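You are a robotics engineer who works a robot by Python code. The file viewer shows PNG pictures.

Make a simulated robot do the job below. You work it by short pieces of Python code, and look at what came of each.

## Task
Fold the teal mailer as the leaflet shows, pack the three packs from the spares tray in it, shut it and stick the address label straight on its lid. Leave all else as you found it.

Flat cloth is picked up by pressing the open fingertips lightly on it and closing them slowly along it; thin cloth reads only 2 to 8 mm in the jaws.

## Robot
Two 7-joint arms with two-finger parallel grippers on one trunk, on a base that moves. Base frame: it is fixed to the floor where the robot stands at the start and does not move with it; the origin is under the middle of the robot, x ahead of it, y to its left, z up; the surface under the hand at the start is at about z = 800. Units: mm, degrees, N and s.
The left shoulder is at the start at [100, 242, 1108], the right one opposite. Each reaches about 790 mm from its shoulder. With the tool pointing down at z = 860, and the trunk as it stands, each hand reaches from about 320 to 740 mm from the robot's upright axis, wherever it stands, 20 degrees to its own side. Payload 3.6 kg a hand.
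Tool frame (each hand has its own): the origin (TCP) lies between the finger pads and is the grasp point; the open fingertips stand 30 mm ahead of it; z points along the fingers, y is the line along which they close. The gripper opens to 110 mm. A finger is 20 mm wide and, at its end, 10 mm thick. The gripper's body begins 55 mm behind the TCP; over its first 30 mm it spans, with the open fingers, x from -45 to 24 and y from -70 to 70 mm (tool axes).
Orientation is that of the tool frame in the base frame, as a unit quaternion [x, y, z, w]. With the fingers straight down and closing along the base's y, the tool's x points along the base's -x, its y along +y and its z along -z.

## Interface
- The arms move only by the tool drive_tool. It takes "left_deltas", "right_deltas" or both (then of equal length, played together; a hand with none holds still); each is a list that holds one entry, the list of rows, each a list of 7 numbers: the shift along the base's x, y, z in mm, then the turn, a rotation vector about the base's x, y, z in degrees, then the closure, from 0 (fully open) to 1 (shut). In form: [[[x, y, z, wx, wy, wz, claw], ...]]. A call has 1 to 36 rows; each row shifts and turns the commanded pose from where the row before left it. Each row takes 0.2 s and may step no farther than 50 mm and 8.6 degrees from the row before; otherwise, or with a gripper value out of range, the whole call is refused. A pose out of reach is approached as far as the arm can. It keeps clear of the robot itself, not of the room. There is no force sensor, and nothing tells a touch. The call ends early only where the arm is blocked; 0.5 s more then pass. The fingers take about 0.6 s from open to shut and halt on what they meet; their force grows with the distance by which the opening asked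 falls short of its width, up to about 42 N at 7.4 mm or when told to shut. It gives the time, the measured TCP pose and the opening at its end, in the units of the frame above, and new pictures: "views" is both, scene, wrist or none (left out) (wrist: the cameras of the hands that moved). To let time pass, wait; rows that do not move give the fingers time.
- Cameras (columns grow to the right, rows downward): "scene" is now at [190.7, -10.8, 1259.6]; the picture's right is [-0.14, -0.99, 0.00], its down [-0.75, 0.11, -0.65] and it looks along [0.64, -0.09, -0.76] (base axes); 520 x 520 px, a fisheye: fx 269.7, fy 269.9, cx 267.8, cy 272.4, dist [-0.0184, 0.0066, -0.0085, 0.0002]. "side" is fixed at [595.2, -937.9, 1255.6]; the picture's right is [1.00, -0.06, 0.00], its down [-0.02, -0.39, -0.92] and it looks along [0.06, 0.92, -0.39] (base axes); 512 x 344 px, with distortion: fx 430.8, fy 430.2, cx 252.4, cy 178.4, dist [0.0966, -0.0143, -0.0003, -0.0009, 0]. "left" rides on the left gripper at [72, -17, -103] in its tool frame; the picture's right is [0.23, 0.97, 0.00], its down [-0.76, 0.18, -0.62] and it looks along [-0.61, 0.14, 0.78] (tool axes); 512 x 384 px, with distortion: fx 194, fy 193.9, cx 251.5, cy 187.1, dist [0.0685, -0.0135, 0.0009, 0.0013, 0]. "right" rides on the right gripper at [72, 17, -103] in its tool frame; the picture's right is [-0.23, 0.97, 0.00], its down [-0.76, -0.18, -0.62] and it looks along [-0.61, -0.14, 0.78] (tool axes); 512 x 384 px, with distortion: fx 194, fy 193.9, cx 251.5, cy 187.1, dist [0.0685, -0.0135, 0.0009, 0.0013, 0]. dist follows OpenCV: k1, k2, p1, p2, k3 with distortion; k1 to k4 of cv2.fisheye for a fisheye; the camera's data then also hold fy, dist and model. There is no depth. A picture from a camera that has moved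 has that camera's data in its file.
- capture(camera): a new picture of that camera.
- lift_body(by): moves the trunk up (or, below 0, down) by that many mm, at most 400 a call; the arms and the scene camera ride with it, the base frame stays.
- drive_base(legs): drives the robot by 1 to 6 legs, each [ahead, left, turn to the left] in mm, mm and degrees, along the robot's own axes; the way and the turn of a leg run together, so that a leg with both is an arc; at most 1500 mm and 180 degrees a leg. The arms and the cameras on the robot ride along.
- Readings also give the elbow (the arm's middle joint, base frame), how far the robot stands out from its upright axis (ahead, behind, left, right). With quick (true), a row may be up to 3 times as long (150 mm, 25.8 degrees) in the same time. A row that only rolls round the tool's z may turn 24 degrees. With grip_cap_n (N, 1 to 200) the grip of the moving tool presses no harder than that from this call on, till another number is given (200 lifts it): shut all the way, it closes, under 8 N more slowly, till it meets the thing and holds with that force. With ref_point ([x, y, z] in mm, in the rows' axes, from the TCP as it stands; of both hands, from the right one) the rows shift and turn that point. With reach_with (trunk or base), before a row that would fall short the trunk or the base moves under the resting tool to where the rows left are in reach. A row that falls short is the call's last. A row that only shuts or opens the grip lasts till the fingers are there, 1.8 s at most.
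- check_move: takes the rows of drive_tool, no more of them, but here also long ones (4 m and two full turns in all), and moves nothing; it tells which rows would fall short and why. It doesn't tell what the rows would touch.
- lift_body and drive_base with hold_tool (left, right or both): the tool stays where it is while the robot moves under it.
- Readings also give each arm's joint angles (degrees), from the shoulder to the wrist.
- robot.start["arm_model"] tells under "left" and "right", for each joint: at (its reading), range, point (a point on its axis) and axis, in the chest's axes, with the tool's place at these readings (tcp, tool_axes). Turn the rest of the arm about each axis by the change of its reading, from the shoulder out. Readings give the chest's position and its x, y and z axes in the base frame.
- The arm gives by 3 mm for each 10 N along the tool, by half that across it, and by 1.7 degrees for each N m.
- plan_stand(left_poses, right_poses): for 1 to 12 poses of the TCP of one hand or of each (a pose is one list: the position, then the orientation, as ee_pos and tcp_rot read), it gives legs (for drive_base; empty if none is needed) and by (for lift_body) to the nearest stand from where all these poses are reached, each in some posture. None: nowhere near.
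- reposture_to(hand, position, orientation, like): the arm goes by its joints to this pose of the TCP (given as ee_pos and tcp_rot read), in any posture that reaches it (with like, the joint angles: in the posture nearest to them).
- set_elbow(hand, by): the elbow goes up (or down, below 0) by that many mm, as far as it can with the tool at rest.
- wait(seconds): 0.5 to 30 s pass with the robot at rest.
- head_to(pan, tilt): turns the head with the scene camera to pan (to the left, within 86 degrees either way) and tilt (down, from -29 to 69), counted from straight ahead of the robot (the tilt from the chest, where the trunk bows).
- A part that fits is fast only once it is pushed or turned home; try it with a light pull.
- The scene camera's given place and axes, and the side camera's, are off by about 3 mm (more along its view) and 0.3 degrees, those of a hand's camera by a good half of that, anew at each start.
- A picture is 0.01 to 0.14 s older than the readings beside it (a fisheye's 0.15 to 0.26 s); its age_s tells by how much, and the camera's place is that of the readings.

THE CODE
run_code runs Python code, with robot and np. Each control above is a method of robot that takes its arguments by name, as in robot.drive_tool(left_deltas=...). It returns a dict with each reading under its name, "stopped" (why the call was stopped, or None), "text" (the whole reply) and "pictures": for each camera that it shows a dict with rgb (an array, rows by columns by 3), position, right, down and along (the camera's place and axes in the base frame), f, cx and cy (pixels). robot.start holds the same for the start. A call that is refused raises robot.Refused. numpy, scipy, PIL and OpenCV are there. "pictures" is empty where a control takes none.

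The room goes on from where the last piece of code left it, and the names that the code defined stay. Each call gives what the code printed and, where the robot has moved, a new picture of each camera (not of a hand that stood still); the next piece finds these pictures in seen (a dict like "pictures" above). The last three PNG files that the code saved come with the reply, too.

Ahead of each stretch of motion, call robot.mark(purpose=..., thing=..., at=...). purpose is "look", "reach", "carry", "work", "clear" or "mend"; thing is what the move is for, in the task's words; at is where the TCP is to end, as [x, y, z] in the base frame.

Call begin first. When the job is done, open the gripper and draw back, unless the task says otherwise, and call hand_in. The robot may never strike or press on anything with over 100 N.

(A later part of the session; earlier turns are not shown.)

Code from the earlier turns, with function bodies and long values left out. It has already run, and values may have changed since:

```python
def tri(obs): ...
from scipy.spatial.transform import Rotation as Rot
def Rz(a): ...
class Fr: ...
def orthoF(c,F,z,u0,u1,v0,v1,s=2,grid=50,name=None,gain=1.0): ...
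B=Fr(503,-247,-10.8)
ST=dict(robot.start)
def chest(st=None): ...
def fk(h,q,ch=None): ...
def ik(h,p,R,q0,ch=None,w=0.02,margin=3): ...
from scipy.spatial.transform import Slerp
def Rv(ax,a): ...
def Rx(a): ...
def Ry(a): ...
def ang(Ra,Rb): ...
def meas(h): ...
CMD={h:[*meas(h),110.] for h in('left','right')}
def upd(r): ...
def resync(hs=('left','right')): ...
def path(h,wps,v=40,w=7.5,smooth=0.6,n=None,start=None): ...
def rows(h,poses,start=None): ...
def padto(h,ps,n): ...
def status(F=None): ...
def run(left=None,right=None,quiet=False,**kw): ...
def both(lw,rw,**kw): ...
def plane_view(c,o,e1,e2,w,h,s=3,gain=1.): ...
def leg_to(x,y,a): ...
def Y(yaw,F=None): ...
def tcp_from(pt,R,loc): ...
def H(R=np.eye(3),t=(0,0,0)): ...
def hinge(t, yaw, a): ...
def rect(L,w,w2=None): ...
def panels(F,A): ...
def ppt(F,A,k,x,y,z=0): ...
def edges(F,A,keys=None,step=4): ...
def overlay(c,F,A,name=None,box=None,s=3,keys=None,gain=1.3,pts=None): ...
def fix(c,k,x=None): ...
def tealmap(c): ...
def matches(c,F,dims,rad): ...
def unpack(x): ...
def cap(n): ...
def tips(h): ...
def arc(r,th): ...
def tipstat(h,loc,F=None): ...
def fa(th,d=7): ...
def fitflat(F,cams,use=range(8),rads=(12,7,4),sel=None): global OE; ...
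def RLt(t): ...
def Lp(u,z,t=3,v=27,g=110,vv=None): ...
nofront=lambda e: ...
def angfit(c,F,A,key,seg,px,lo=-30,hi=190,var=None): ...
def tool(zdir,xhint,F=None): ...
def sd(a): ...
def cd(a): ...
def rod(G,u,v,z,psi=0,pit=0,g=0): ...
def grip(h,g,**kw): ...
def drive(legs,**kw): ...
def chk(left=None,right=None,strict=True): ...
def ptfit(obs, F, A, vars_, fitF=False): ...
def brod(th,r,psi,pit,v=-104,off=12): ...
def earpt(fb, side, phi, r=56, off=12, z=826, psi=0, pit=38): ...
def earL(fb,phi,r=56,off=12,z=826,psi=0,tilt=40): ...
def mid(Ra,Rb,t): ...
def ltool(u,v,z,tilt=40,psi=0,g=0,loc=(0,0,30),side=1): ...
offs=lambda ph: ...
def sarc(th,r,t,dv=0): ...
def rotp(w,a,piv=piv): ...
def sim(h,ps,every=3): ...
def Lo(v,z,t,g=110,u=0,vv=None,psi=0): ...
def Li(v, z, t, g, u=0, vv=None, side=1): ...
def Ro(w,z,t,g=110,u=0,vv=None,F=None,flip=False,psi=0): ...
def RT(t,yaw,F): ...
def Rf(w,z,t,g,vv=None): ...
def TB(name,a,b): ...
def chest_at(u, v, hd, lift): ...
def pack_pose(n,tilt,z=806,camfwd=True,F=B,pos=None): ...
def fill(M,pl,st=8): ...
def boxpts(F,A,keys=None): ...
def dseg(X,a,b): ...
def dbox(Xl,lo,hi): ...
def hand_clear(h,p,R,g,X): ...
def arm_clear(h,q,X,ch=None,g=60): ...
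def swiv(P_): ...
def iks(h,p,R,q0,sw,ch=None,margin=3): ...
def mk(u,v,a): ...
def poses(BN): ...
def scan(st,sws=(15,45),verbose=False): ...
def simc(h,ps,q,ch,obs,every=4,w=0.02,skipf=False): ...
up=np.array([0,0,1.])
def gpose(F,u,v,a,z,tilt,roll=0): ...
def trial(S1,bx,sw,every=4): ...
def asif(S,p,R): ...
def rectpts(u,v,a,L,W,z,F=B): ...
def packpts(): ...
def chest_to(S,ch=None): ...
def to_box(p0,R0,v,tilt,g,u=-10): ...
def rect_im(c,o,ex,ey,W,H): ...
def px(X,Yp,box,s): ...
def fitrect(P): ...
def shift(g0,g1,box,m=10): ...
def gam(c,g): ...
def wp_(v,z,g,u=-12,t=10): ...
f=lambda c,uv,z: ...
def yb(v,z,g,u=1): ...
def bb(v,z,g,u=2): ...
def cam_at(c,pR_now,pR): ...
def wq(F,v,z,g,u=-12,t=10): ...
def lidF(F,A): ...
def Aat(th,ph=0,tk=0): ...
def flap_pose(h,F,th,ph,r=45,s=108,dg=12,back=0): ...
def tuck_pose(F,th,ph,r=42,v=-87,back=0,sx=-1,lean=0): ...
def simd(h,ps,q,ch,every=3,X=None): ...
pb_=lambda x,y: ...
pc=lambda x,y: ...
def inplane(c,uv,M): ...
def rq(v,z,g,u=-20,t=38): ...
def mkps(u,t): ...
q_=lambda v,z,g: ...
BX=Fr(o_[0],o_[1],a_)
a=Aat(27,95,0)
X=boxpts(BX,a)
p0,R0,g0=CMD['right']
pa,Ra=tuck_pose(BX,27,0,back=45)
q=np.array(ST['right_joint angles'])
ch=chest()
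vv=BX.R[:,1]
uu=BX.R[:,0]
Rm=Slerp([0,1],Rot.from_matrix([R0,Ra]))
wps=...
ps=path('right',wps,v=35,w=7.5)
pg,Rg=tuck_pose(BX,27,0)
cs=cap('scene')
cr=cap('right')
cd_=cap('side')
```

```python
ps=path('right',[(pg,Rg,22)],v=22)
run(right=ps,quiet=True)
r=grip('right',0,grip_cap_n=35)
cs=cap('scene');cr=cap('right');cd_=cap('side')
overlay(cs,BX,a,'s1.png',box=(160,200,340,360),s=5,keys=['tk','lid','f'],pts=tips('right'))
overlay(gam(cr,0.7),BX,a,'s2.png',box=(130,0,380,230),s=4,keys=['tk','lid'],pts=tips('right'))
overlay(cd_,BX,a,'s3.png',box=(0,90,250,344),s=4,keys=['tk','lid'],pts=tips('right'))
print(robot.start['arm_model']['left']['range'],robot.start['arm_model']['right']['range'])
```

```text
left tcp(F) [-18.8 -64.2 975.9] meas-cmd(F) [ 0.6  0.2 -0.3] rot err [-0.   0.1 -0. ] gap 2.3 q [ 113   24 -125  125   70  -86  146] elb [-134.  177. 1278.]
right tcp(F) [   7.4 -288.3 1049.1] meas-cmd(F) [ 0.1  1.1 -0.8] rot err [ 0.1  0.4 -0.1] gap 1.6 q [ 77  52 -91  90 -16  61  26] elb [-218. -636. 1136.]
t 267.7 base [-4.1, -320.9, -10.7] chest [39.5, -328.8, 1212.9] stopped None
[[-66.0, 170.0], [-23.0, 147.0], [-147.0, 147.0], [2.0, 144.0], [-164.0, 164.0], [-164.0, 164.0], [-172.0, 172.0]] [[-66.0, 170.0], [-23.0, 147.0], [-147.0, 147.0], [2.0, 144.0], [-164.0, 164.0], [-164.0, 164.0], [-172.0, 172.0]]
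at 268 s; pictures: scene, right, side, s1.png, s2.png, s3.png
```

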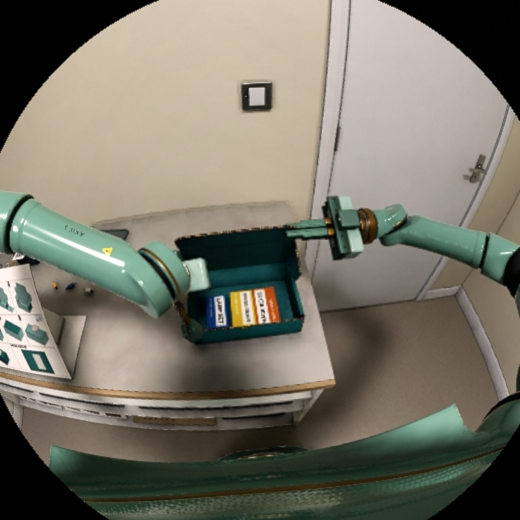

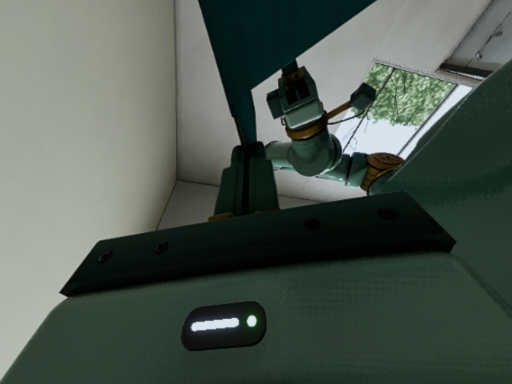

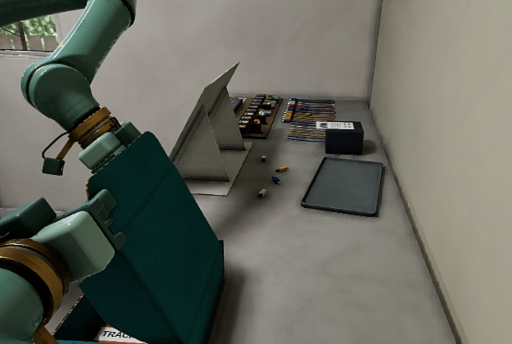

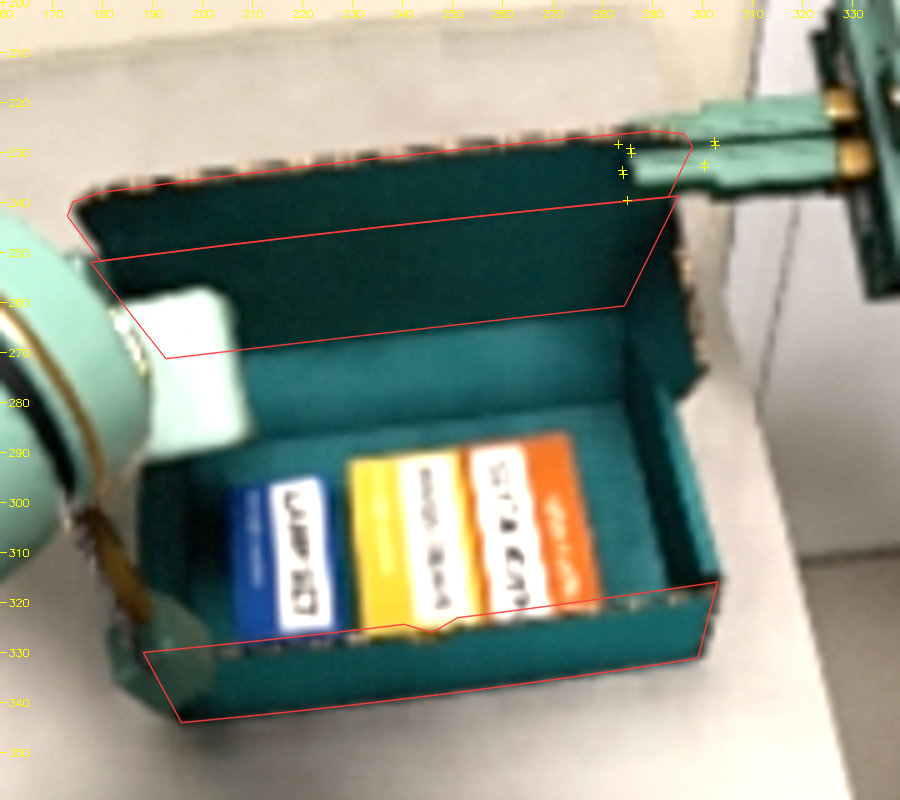

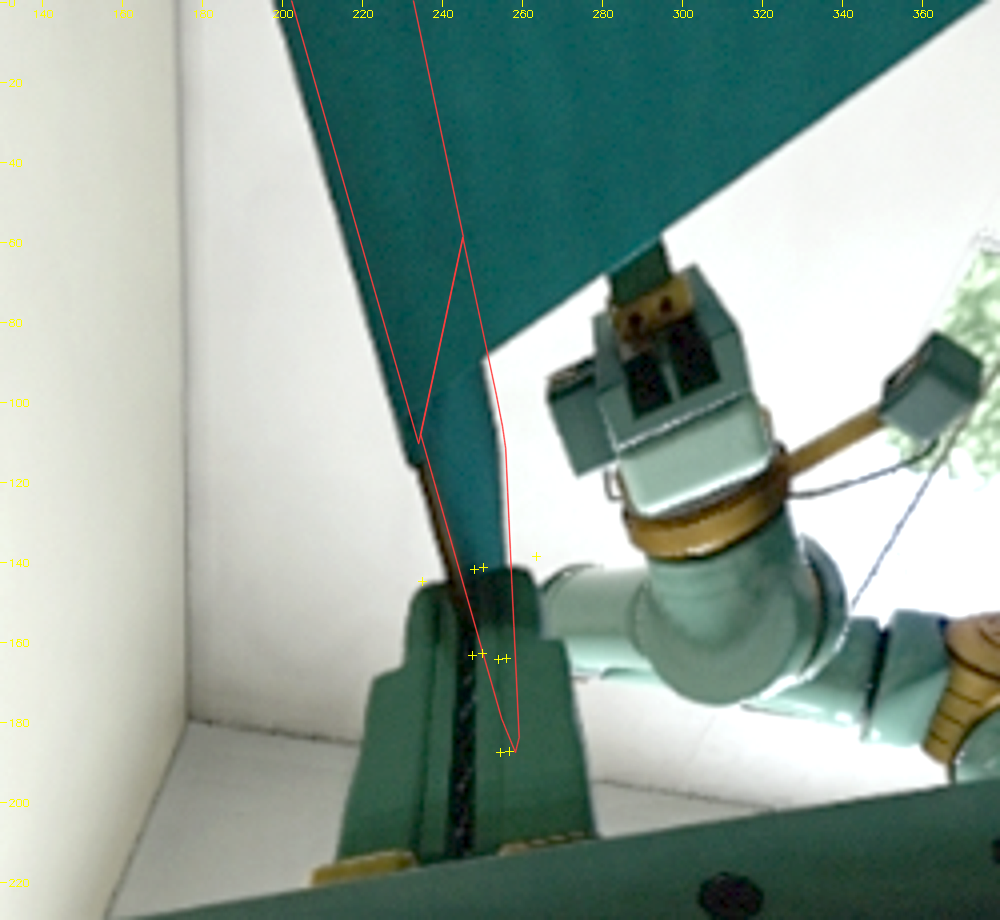

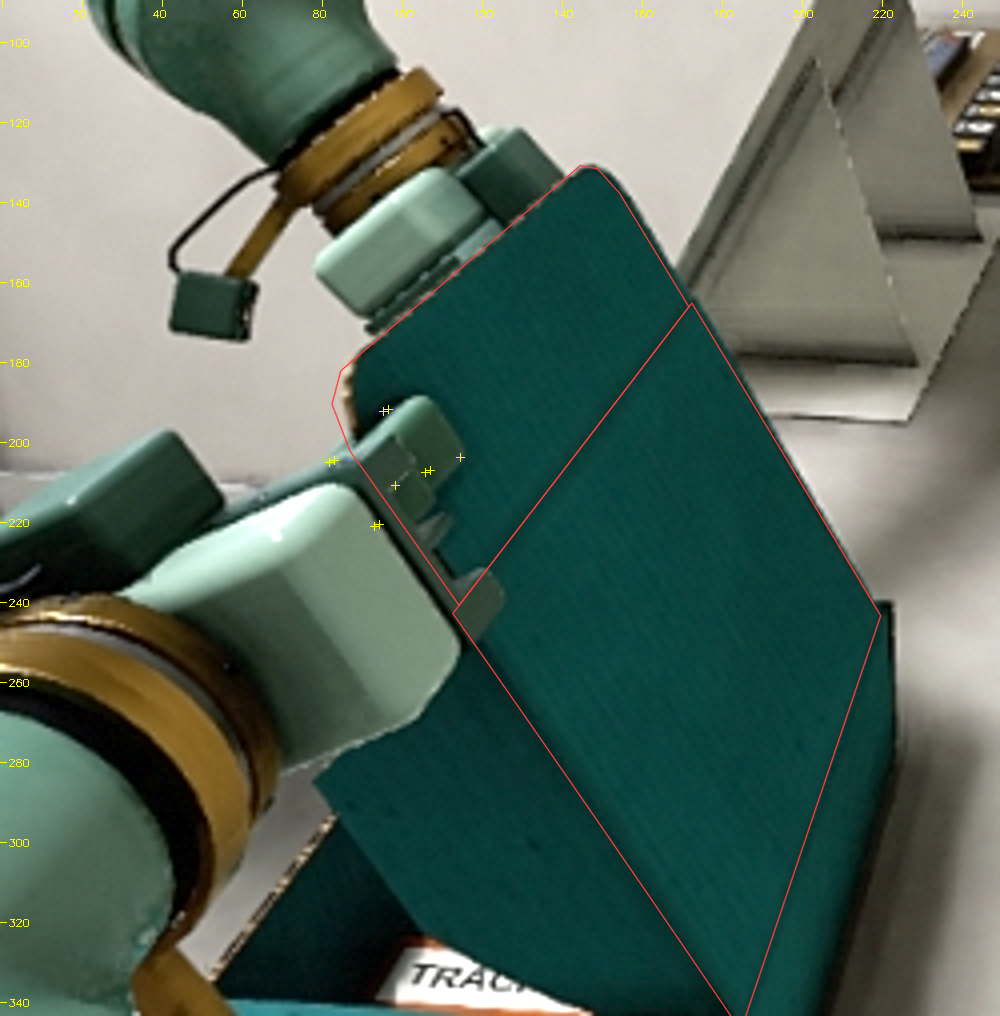

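```python
def press_pose(F,th,s=128,v=30,h=0,tilt=12):
    # fingertips h mm above the lid's outer face
    M=panels(F,Aat(th,90,90))['lid'][0];es=M[:3,0];n=-M[:3,2]
    if n[2]<0:n=-n
    R=gpose(F,0,0,180,900,-tilt)[1]
    c=M[:3,3]+s*es+v*F.R[:,1]+n*(1.5+h+10*abs(R[:,0]@n))
    return c-30*R[:,2],R
pl,Rl,gl=CMD['left']
ph_,Rh=press_pose(BX,61,h=22)
print(BX.l(pl),BX.l(ph_),ang(Rl,Rh))
Rm=Slerp([0,1],Rot.from_matrix([Rl,Rh]))
zl=Rl[:,2]
lw=[(pl+vv*5-zl*2,Rl,28,10),(pl+vv*8-zl*42,Rl,30,25),(pl+vv*75-zl*55,Rl,30,30)]
L1=path('left',lw,v=30)
print(len(L1))
FP=[(27,0),(27,12),(27,25),(28,40),(30,60),(35,78),(44,90),(53,98),(61,102)]
def foldpath(FP,F,step=6.5,ease=True,**kw):
    FP=np.array(FP,float);t=np.r_[0,np.cumsum(np.abs(np.diff(FP.sum(1))))]
    n=int(np.ceil(t[-1]/step))+(2 if ease else 0)
    w=np.ones(n)
    if ease and n>4: w[0]=w[-1]=0.35;w[1]=w[-2]=0.75
    tt=np.cumsum(w)/w.sum()*t[-1]
    TH=np.interp(tt,t,FP[:,0]);PH=np.interp(tt,t,FP[:,1])
    return [list(tuck_pose(F,a_,b_,**kw))+[0] for a_,b_ in zip(TH,PH)],list(zip(TH,PH))
R2,TP=foldpath(FP,BX)
print(len(R2))
n0=5
Rall=[list(CMD['right'])]*n0+R2;TPall=[(27,0)]*n0+TP
N=len(Rall)
# left: one flowing path: out, wait beside the box while turning, then over the lid
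pside=ph_+vv*140+up*25
L2=path('left',[(pside,Rh,40,8),(ph_+vv*60+up*12,Rh,40,22),(ph_,Rh,40,20)],w=2.2,start=L1[-1],n=N-len(L1))
Lall=L1+L2
ql=np.array(ST['left_joint angles']);qr=np.array(ST['right_joint angles']);ch=chest()
for i in range(N):
    th,ph=TPall[i];aa=Aat(th,88,ph);X=boxpts(BX,aa,['lid','tk','dl','l','f'])
    ql,e=ik('left',Lall[i][0],Lall[i][1],ql,ch);qr,e2=ik('right',Rall[i][0],Rall[i][1],qr,ch)
    cl_={k:int(v) for k,v in arm_clear('left',ql,X,ch,Lall[i][2]).items() if v<30}
    X=boxpts(BX,aa,['lid','dr','r','r1','f'])
    cr_={k:int(v) for k,v in arm_clear('right',qr,X,ch,3).items() if v<20}
    print(i,'%.0f %.0f'%(th,ph),BX.l(Lall[i][0]).round(),ql.round().astype(int),'e%.0f'%e,cl_,'|',qr.round().astype(int),'e%.0f'%e2,cr_)
chk(Lall,Rall,strict=False)
```

```text
[-32.4 108.5 976.2] [-25.8  30.  994.7] 27.381872194100783
7
23
0 27 0 [-34. 110. 978.] [ 113   24 -125  126   71  -86  147] e0 {'fing': -1, 'body': 20} | [ 78  52 -91  90 -16  62  25] e0 {}
1 27 0 [-40. 113. 986.] [ 115   24 -125  128   72  -87  147] e0 {'fing': 12, 'body': 24} | [ 78  52 -91  90 -16  62  25] e0 {}
2 27 0 [-51. 117. 999.] [ 117   25 -124  131   74  -88  149] e0 {'fing': 12} | [ 78  52 -91  90 -16  62  25] e0 {}
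3 27 0 [ -59.  131. 1009.] [ 119   28 -125  134   74  -88  148] e0 {'fing': 21} | [ 78  52 -91  90 -16  62  25] e0 {}
4 27 0 [ -63.  153. 1014.] [ 121   33 -126  137   73  -88  146] e0 {} | [ 78  52 -91  90 -16  62  25] e0 {}
5 27 2 [ -66.  173. 1018.] [ 122   38 -127  139   72  -87  143] e0 {} | [ 77  52 -91  90 -16  61  23] e0 {}
6 27 7 [ -67.  183. 1019.] [ 123   40 -128  140   71  -86  142] e0 {} | [ 76  52 -90  91 -17  61  19] e0 {}
7 27 13 [ -66.  182. 1019.] [ 123   40 -128  140   72  -85  140] e0 {} | [ 74  53 -88  92 -18  61  13] e0 {}
8 27 20 [ -63.  181. 1019.] [ 123   40 -127  138   74  -83  137] e0 {} | [ 73  53 -87  92 -19  60   7] e0 {}
9 27 26 [ -60.  180. 1019.] [ 124   40 -127  136   77  -81  133] e0 {} | [ 71  53 -85  93 -20  60   1] e0 {}
10 27 32 [ -56.  179. 1019.] [ 124   40 -126  134   80  -79  129] e0 {} | [ 69  53 -84  93 -21  60  -5] e0 {}
11 28 38 [ -53.  178. 1019.] [ 124   40 -126  133   83  -78  126] e0 {} | [ 68  53 -82  94 -23  60 -11] e0 {}
12 28 44 [ -50.  177. 1019.] [ 124   40 -125  131   86  -76  122] e0 {} | [ 66  53 -81  94 -24  60 -18] e0 {}
13 29 50 [ -47.  176. 1019.] [ 124   39 -125  129   89  -76  118] e0 {} | [ 64  53 -79  94 -25  60 -24] e0 {}
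14 30 56 [ -43.  175. 1019.] [ 124   39 -124  126   93  -75  115] e0 {} | [ 62  53 -78  93 -26  60 -30] e0 {}
15 30 61 [ -40.  174. 1019.] [ 124   39 -124  124   96  -74  111] e0 {} | [ 61  53 -77  93 -27  61 -37] e0 {'fing': 19}
16 32 66 [ -37.  173. 1019.] [ 123   38 -123  122   99  -74  108] e0 {} | [ 59  53 -75  93 -28  61 -43] e0 {'fing': 16}
17 33 71 [ -34.  172. 1020.] [ 123   38 -123  120  103  -75  105] e0 {} | [ 57  52 -74  93 -29  61 -50] e0 {'fing': 13}
18 35 76 [ -30.  171. 1020.] [ 123   37 -122  117  106  -75  102] e0 {} | [ 55  52 -73  92 -31  62 -57] e0 {'fing': 10}
19 37 81 [ -27.  169. 1019.] [ 122   36 -122  115  110  -76   99] e0 {'fing': 26} | [ 54  52 -71  92 -32  62 -64] e0 {'fing': 8}
20 40 84 [ -26.  156. 1017.] [ 121   34 -121  113  111  -76   99] e0 {'fing': 14} | [ 52  51 -70  91 -33  63 -71] e0 {'fing': 6}
21 42 88 [ -26.  136. 1014.] [ 121   30 -120  112  111  -75  101] e0 {'fing': -3} | [ 50  51 -69  91 -34  63 -78] e0 {'fing': 4}
22 45 91 [ -26.  115. 1011.] [ 120   26 -120  110  112  -75  103] e0 {'fing': 0} | [ 48  50 -68  90 -35  64 -85] e0 {'fing': 3}
23 49 94 [ -26.   94. 1007.] [ 119   22 -119  108  112  -75  105] e0 {'fing': 3} | [ 46  49 -66  89 -37  65 -92] e0 {'fing': 3}
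24 52 97 [ -26.   74. 1003.] [ 118   19 -119  106  112  -74  106] e0 {'fing': 9} | [ 45  48 -65  88 -38  66 -99] e0 {'fing': 1}
25 56 100 [ -26.   54. 1000.] [ 117   16 -118  103  113  -74  107] e0 {'fing': 16} | [  43   47  -64   86  -39   67 -107] e0 {'fing': 0}
26 60 101 [-26.  38. 996.] [ 116   13 -118  101  113  -74  108] e0 {'fing': 21} | [  42   46  -64   85  -40   68 -112] e0 {'fing': 0}
27 61 102 [-26.  30. 995.] [ 116   11 -118  100  113  -74  108] e0 {'fing': 23} | [  41   46  -63   84  -41   68 -115] e0 {'fing': 0}
check: 28 every row is in reach
at 268 s; pictures: scene, side
```

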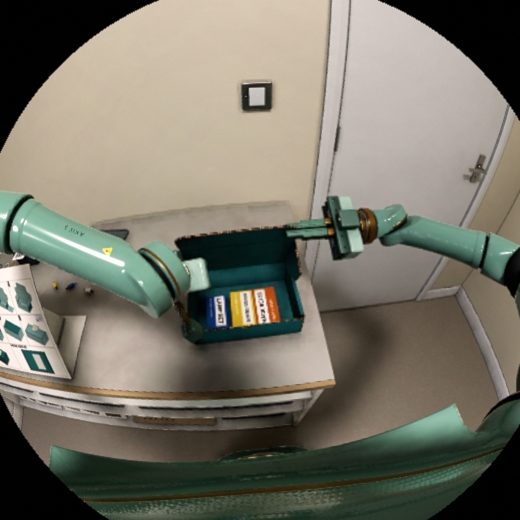

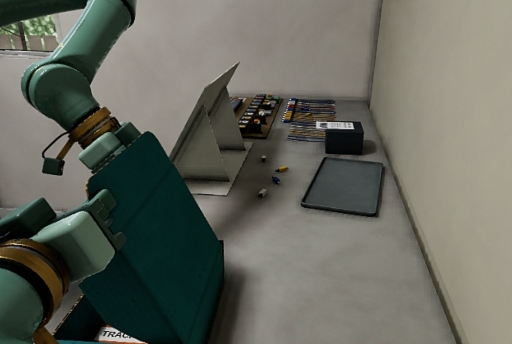

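```python
RA,TPA=foldpath([(27,0),(27,12),(27,25),(28,40),(30,58)],BX)
RA=[list(CMD['right'])]*5+RA
pside=ph_+vv*140+up*10
Rh2=Rm(0.5).as_matrix()
LA=L1+path('left',[((L1[-1][0]+pside)/2,Rh2,36,8)],w=2.2,start=L1[-1],n=len(RA)-len(L1))
chk(LA,RA)
robot.mark(purpose='work',thing='tuck flap of the mailer',at=list(map(float,RA[-1][0])))
r=run(LA,RA)
a=Aat(30,85,58)
cs=cap('scene');cr=cap('right');cd_=cap('side');cl=cap('left')
overlay(cs,BX,a,'s1.png',box=(160,200,340,360),s=5,keys=['tk','lid','f'],pts=tips('right'))
overlay(gam(cl,0.7),BX,a,'s2.png',s=2,keys=['tk','lid','f','l','l1'])
overlay(cd_,BX,a,'s3.png',box=(0,90,250,344),s=4,keys=['tk','lid'],pts=tips('right'))
```

```text
check: 17 every row is in reach
left tcp(F) [ -32.3    1.9 1012.6] meas-cmd(F) [ 2.4 -1.3  0.8] rot err [ 0.1 -0.  -0.1] gap 37.2 q [ 119   41 -121  128   88  -79  118] elb [-184.  261. 1291.]
right tcp(F) [ -21.8 -288.  1006.9] meas-cmd(F) [ 0.8  2.  -3.2] rot err [0.2 0.7 0.3] gap 1.6 q [ 62  53 -78  93 -26  61 -33] elb [-242. -638. 1094.]
t 271.7 base [-4.1, -320.9, -10.7] chest [37.7, -330.0, 1213.2] stopped None
at 272 s; pictures: scene, right, left, side, s1.png, s2.png, s3.png
```

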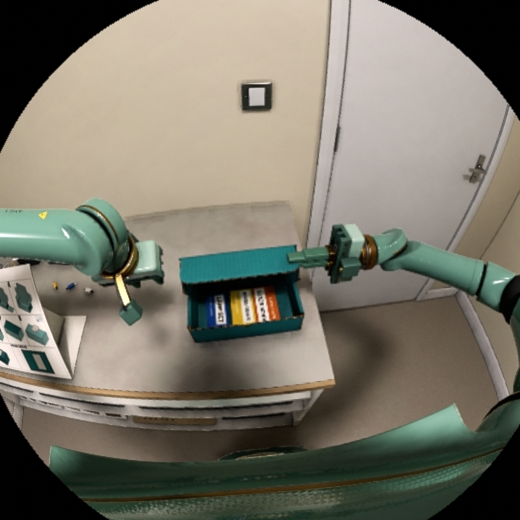

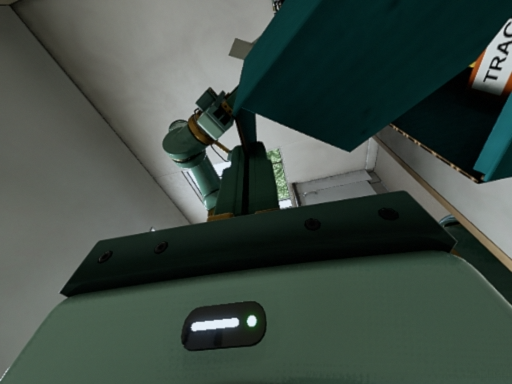

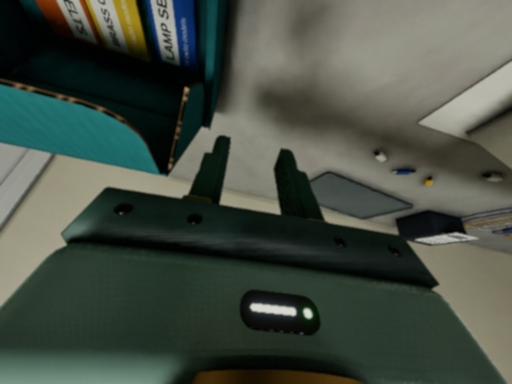

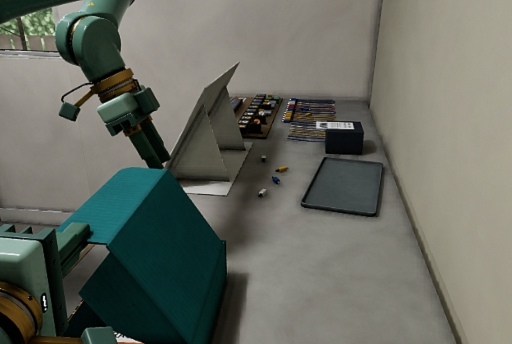

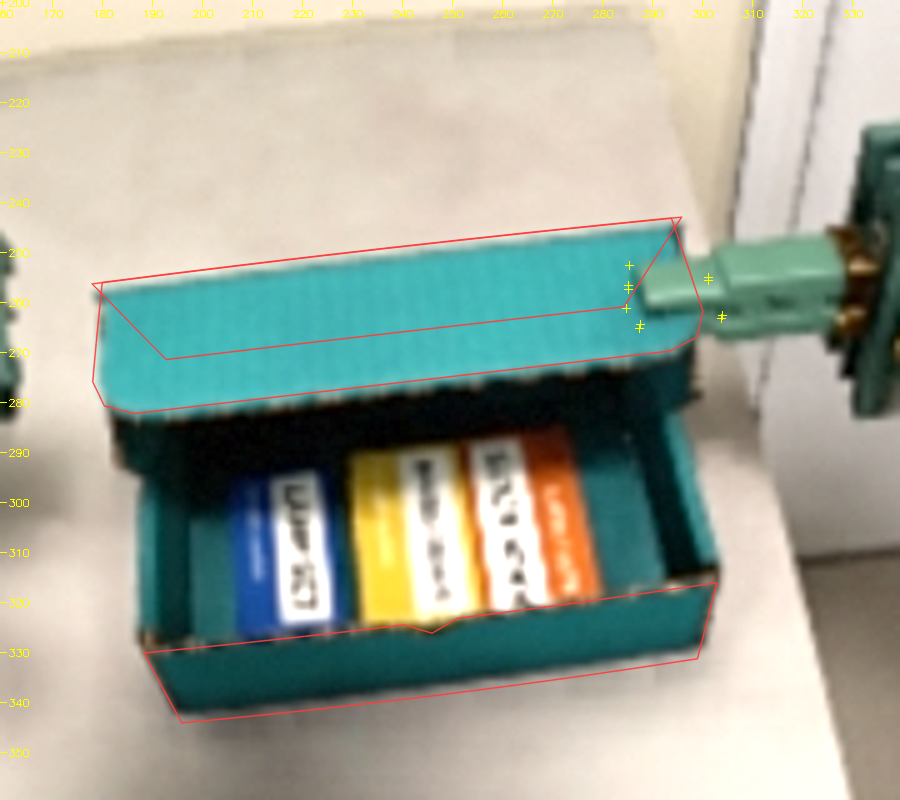

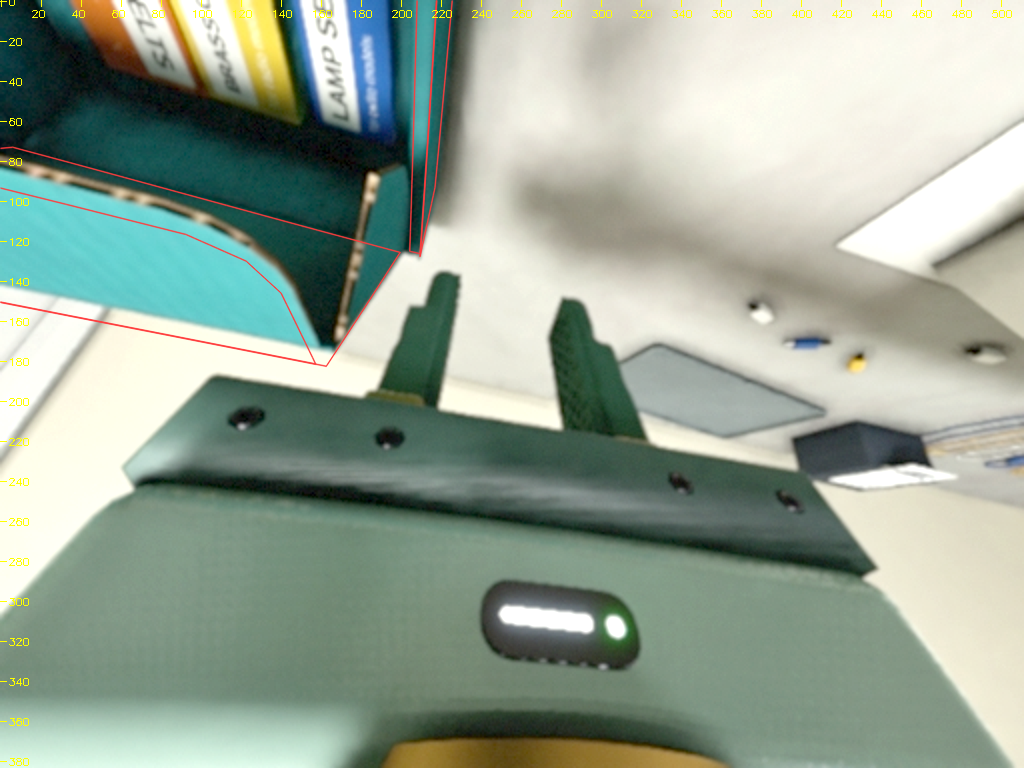

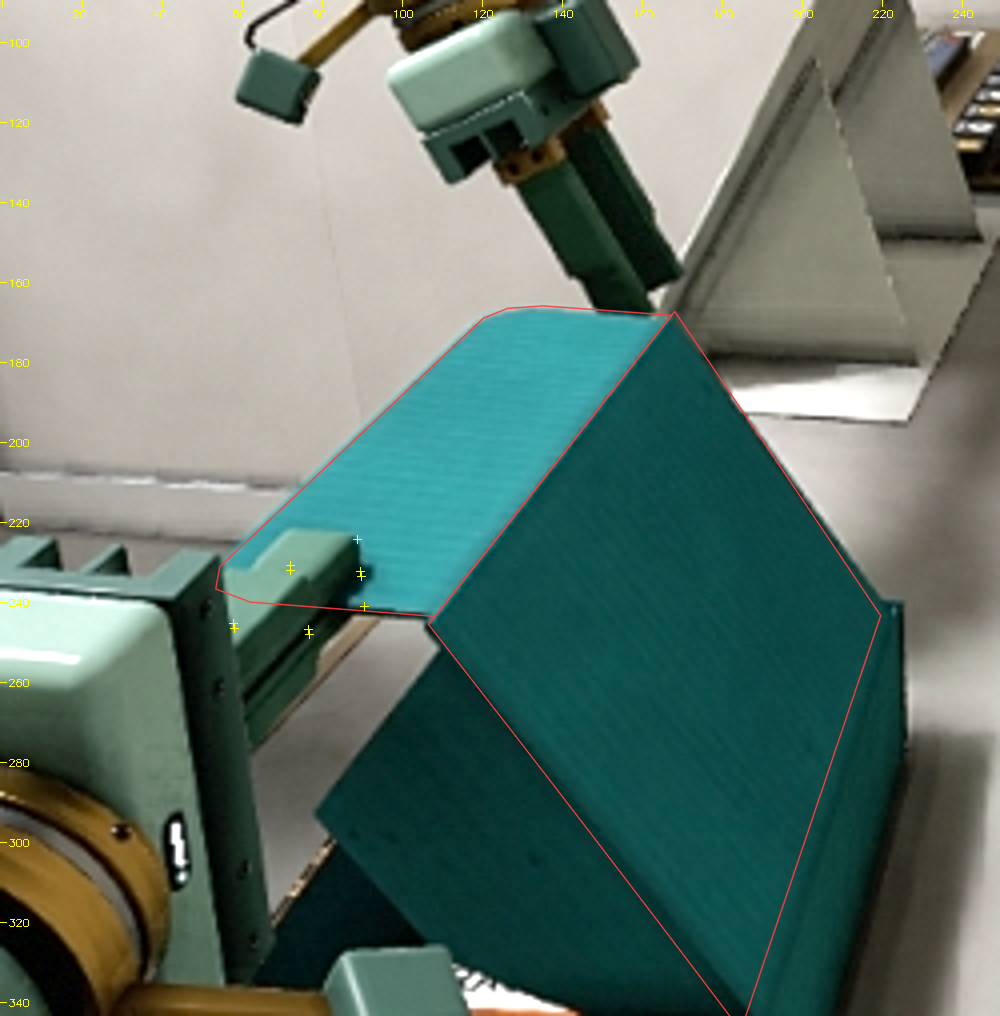

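```python
print(B.l(np.r_[BX.o[:2],800]),BX.a-B.a)
o=B.l(np.r_[BX.o[:2],800])
BX2=mk(o[0]+4.5,o[1]+0.5,BX.a-B.a)
from scipy.optimize import least_squares
def hand_state(F):
    p,R=meas('right')
    def res(x):
        pp,RR=tuck_pose(F,x[0],x[1],r=x[2],v=x[3])
        return np.r_[pp-p,np.degrees(Rot.from_matrix(RR@R.T).as_rotvec())]
    s=least_squares(res,[30,58,42,-87]);return s.x.round(1),s.fun.round(1)
print(hand_state(BX),hand_state(BX2))
a=Aat(31.5,83,56)
overlay(gam(cs,0.7),BX2,a,'s1.png',box=(170,235,320,355),s=7,keys=['tk','lid','f','l1','r1','dl','dr'])
overlay(gam(cr,0.6),BX2,a,'s2.png',box=(200,0,512,230),s=3.3,keys=['tk','lid','f','r','r1','dr'])
overlay(gam(cd_,0.7),BX2,a,'s3.png',box=(50,150,250,344),s=5,keys=['tk','lid','b','dr'])
```

```text
[  15.2 -172.2  800. ] 1.128919496067807
(array([ 32.5,  54.8,  35.5, -85. ]), array([ 0. , -0. , -0. , -0.2,  0. , -0.3])) (array([ 32.6,  54.7,  39.7, -85.4]), array([ 0. , -0. , -0. , -0.2,  0. , -0.3]))
at 272 s; pictures: s1.png, s2.png, s3.png
```

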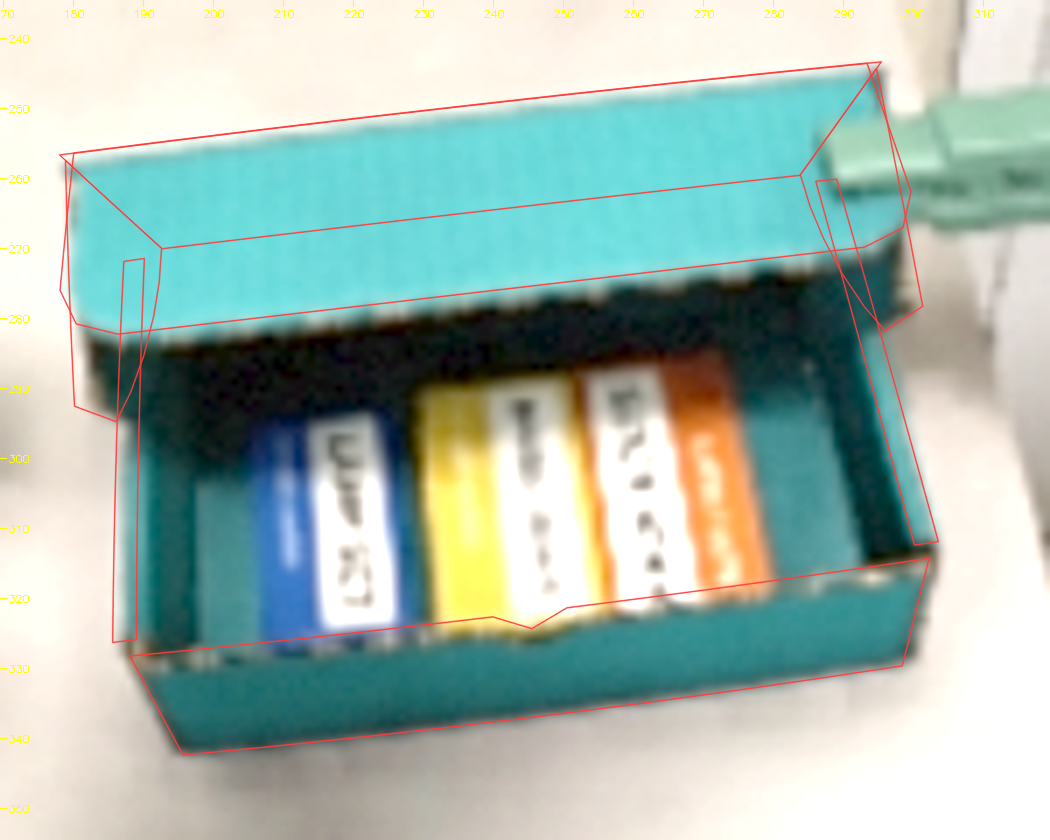

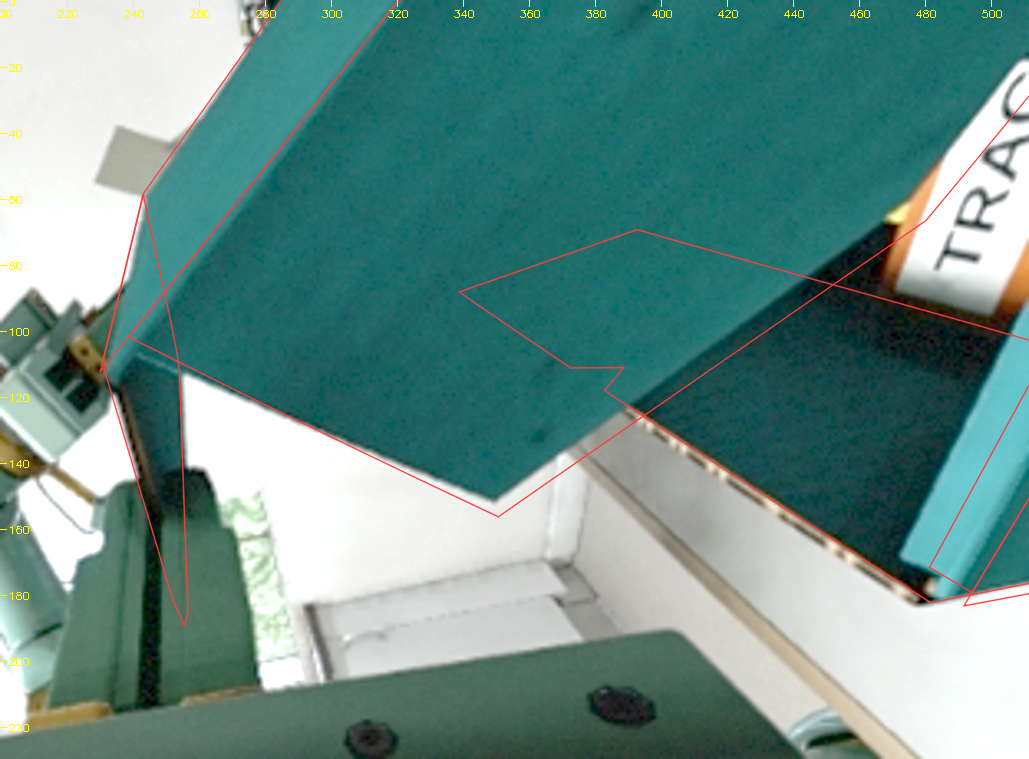

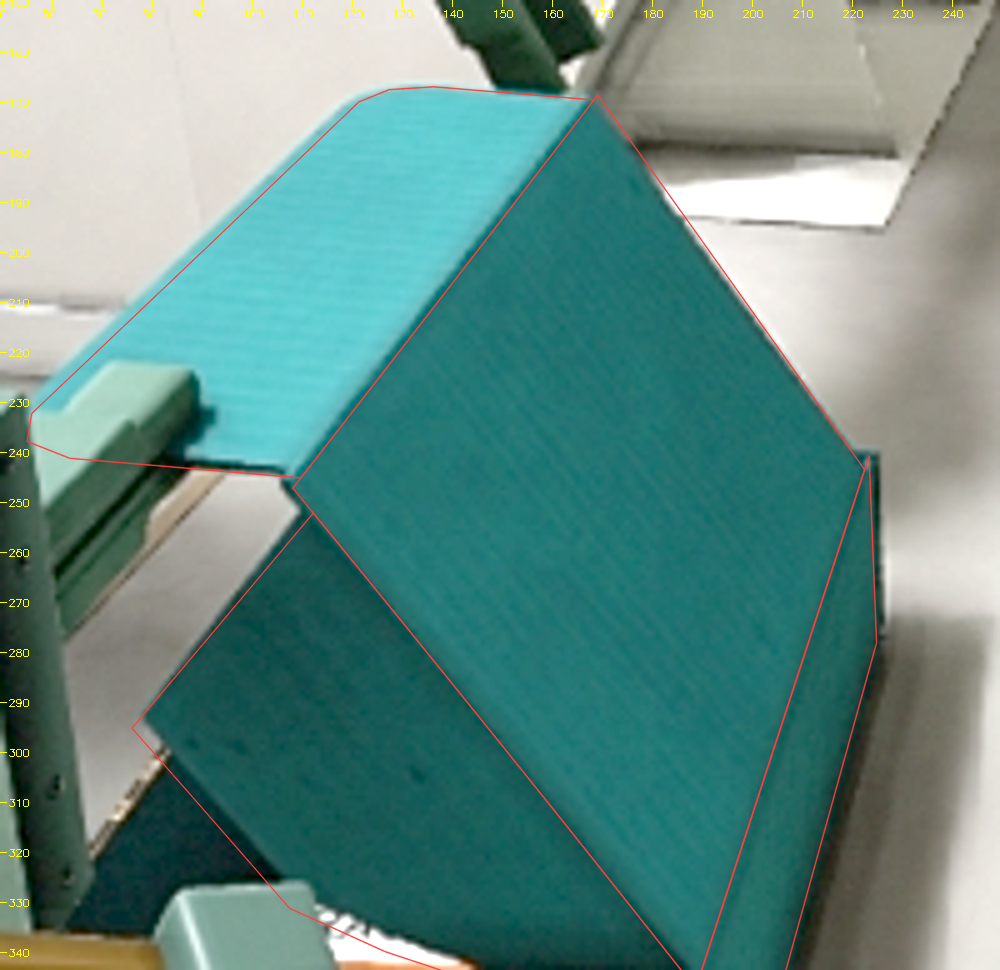

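```python
BX=mk(o[0]+4.0,o[1]+1.0,BX.a-B.a)
st,_=hand_state(BX);print(st)
sag=meas('right')[0]-CMD['right'][0];print(sag@BX.R)
KW=dict(r=40.5,v=st[3])
RB,TPB=foldpath([(32,55.5),(33.5,66),(37,79),(44,90),(52,97),(60,101)],BX,**KW)
p00,R00=tuck_pose(BX,32,55.5,**KW)
d0=CMD['right'][0]-p00;print(d0@BX.R)
d1=-sag*0.85
for i,x in enumerate(RB):
    w=min(1,(i+1)/5);x[0]=x[0]+d0*(1-w)+d1*w
ph_,Rh=press_pose(BX,61,h=22)
pside=ph_+vv*135+up*8
LB=path('left',[(pside,Rh,40,8)],w=2.2,n=len(RB))
chk(LB,RB)
robot.mark(purpose='work',thing='lid and tuck flap of the mailer',at=list(map(float,RB[-1][0])))
r=run(LB,RB)
st,_=hand_state(BX);print(st)
a=Aat(st[0],88,st[1])
cs=cap('scene');cr=cap('right');cd_=cap('side');cl=cap('left')
overlay(gam(cs,0.7),BX,a,'s1.png',box=(170,245,320,355),s=7,keys=['tk','lid','f','l1','r1'])
overlay(gam(cl,0.7),BX,a,'s2.png',box=(0,0,300,220),s=3.4,keys=['tk','lid','f','l','l1'])
overlay(gam(cr,0.6),BX,a,'s3.png',box=(150,0,512,260),s=2.8,keys=['tk','lid','f','r','r1','dr'])
```

```text
[ 32.6  54.7  39.3 -85.9]
[ 0.9  2.  -3.2]
[-1.  -2.   2.4]
check: 14 every row is in reach
left tcp(F) [  -8.5   -7.8 1002.6] meas-cmd(F) [ 1.4 -1.1 -0.1] rot err [-0.5 -0.1  0. ] gap 39.0 q [ 117   36 -118  113  108  -78   98] elb [-165.  240. 1286.]
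right tcp(F) [ -46.7 -288.9  916.7] meas-cmd(F) [-0.5  1.3 -0.7] rot err [-0.3  0.4  0.3] gap 1.6 q [  43   46  -64   85  -40   67 -112] elb [-272. -617. 1028.]
t 274.8 base [-4.1, -320.9, -10.7] chest [38.6, -329.2, 1213.2] stopped None
[ 63.7  96.9  29.4 -86.3]
at 275 s; pictures: scene, right, left, side, s1.png, s2.png, s3.png
```

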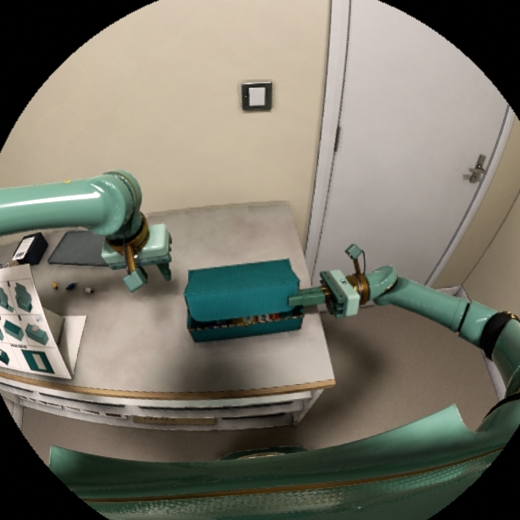

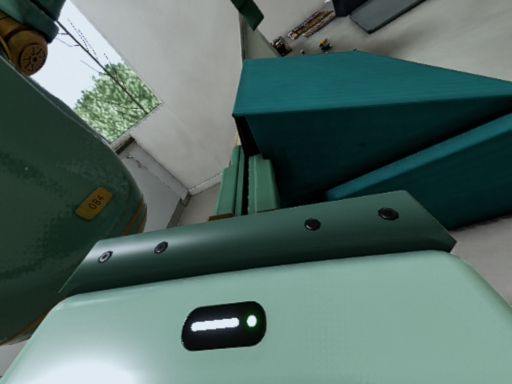

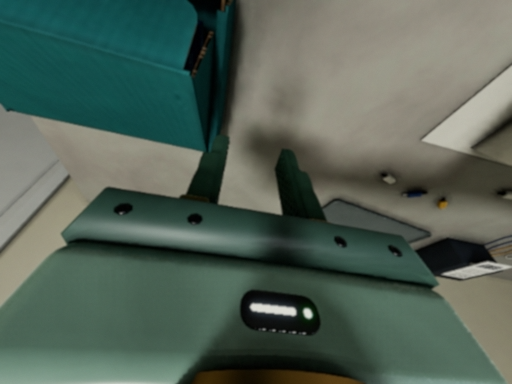

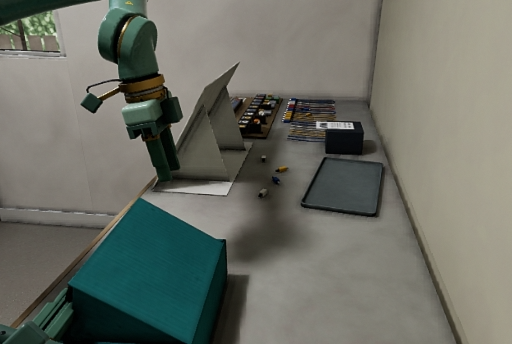

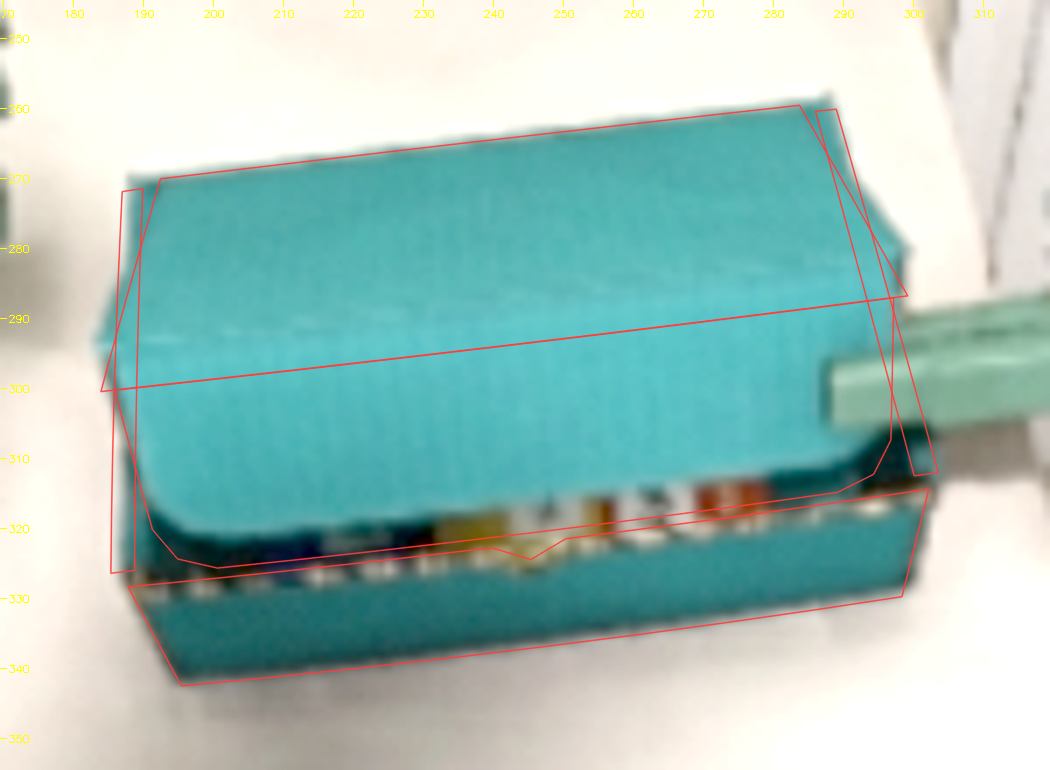

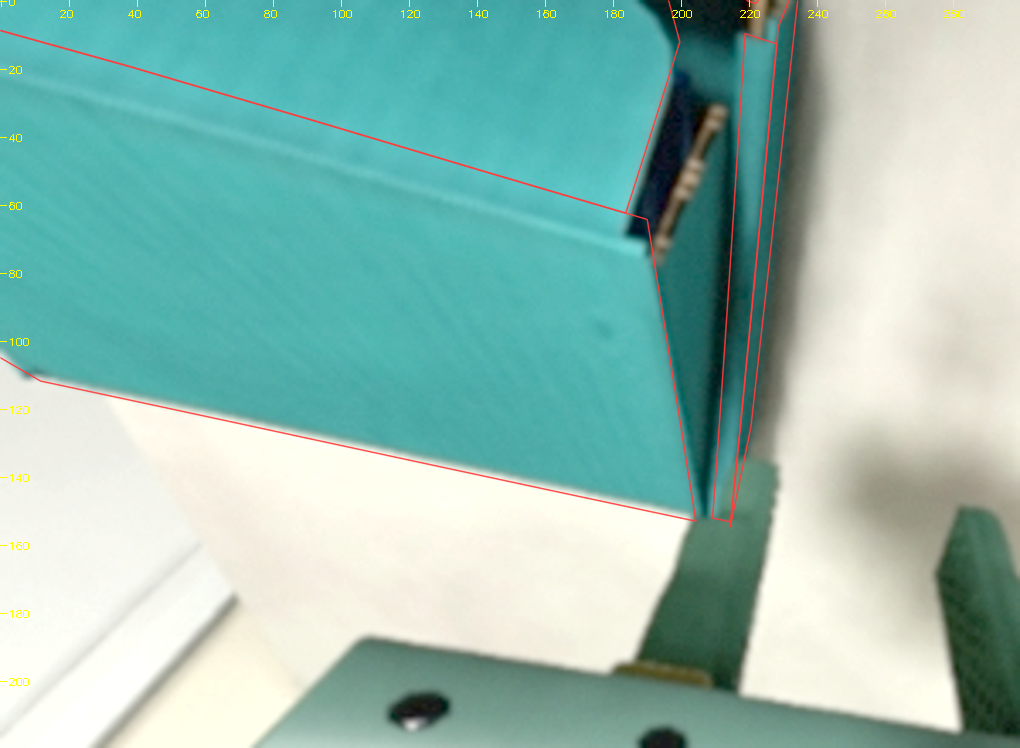

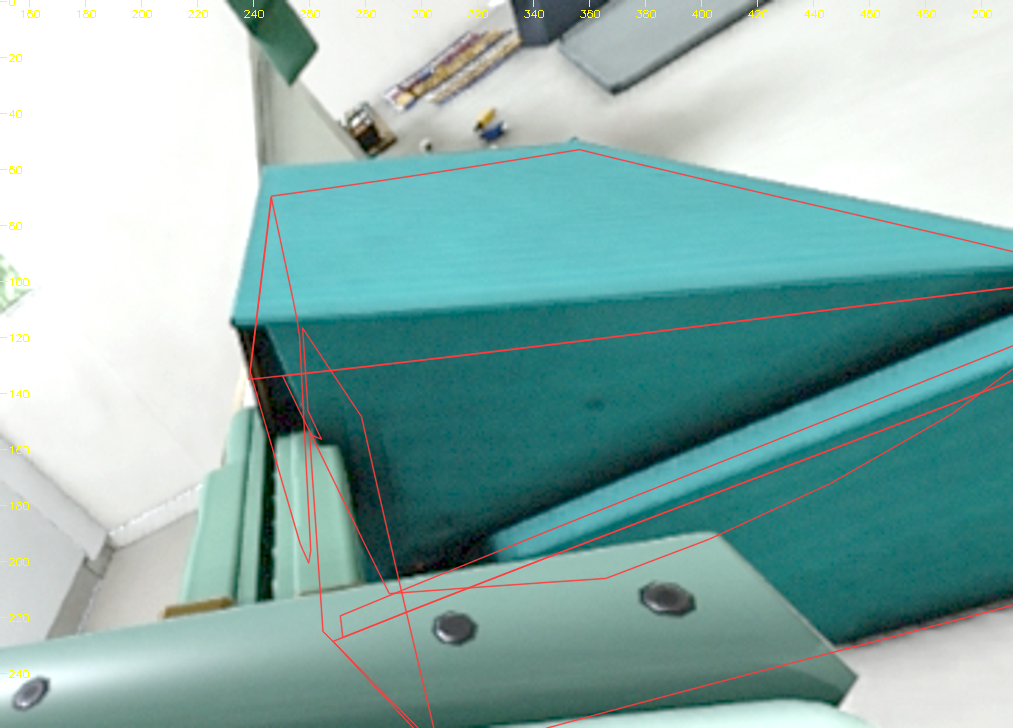

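```python
a=Aat(59.3,88,101.3)
overlay(gam(cs,0.8),BX,a,'s1.png',box=(170,245,320,355),s=7,keys=['tk','lid','f'],gain=1.1)
overlay(gam(cl,0.7),BX,a,'s2.png',box=(100,0,260,120),s=6,keys=['tk','lid','f','l','l1','dl'])
overlay(gam(cr,0.6),BX,a,'s3.png',box=(150,0,512,260),s=2.8,keys=['tk','lid','f','r','r1','dr'])
P=panels(BX,a)
for k,xy in(('tk',(67,0)),('f',(73.5,50)),('tk',(0,0))): print(k,BX.l((P[k][0]@np.array([*xy,0,1]))[:3]))
print(BX.l(cs['position']))
```

```text
tk [-75.1   0.  891.4]
f [-81.1 -50.  876. ]
tk [-52.8   0.  954.6]
[-359.4    0.7 1358.7]
at 275 s; pictures: s1.png, s2.png, s3.png
```

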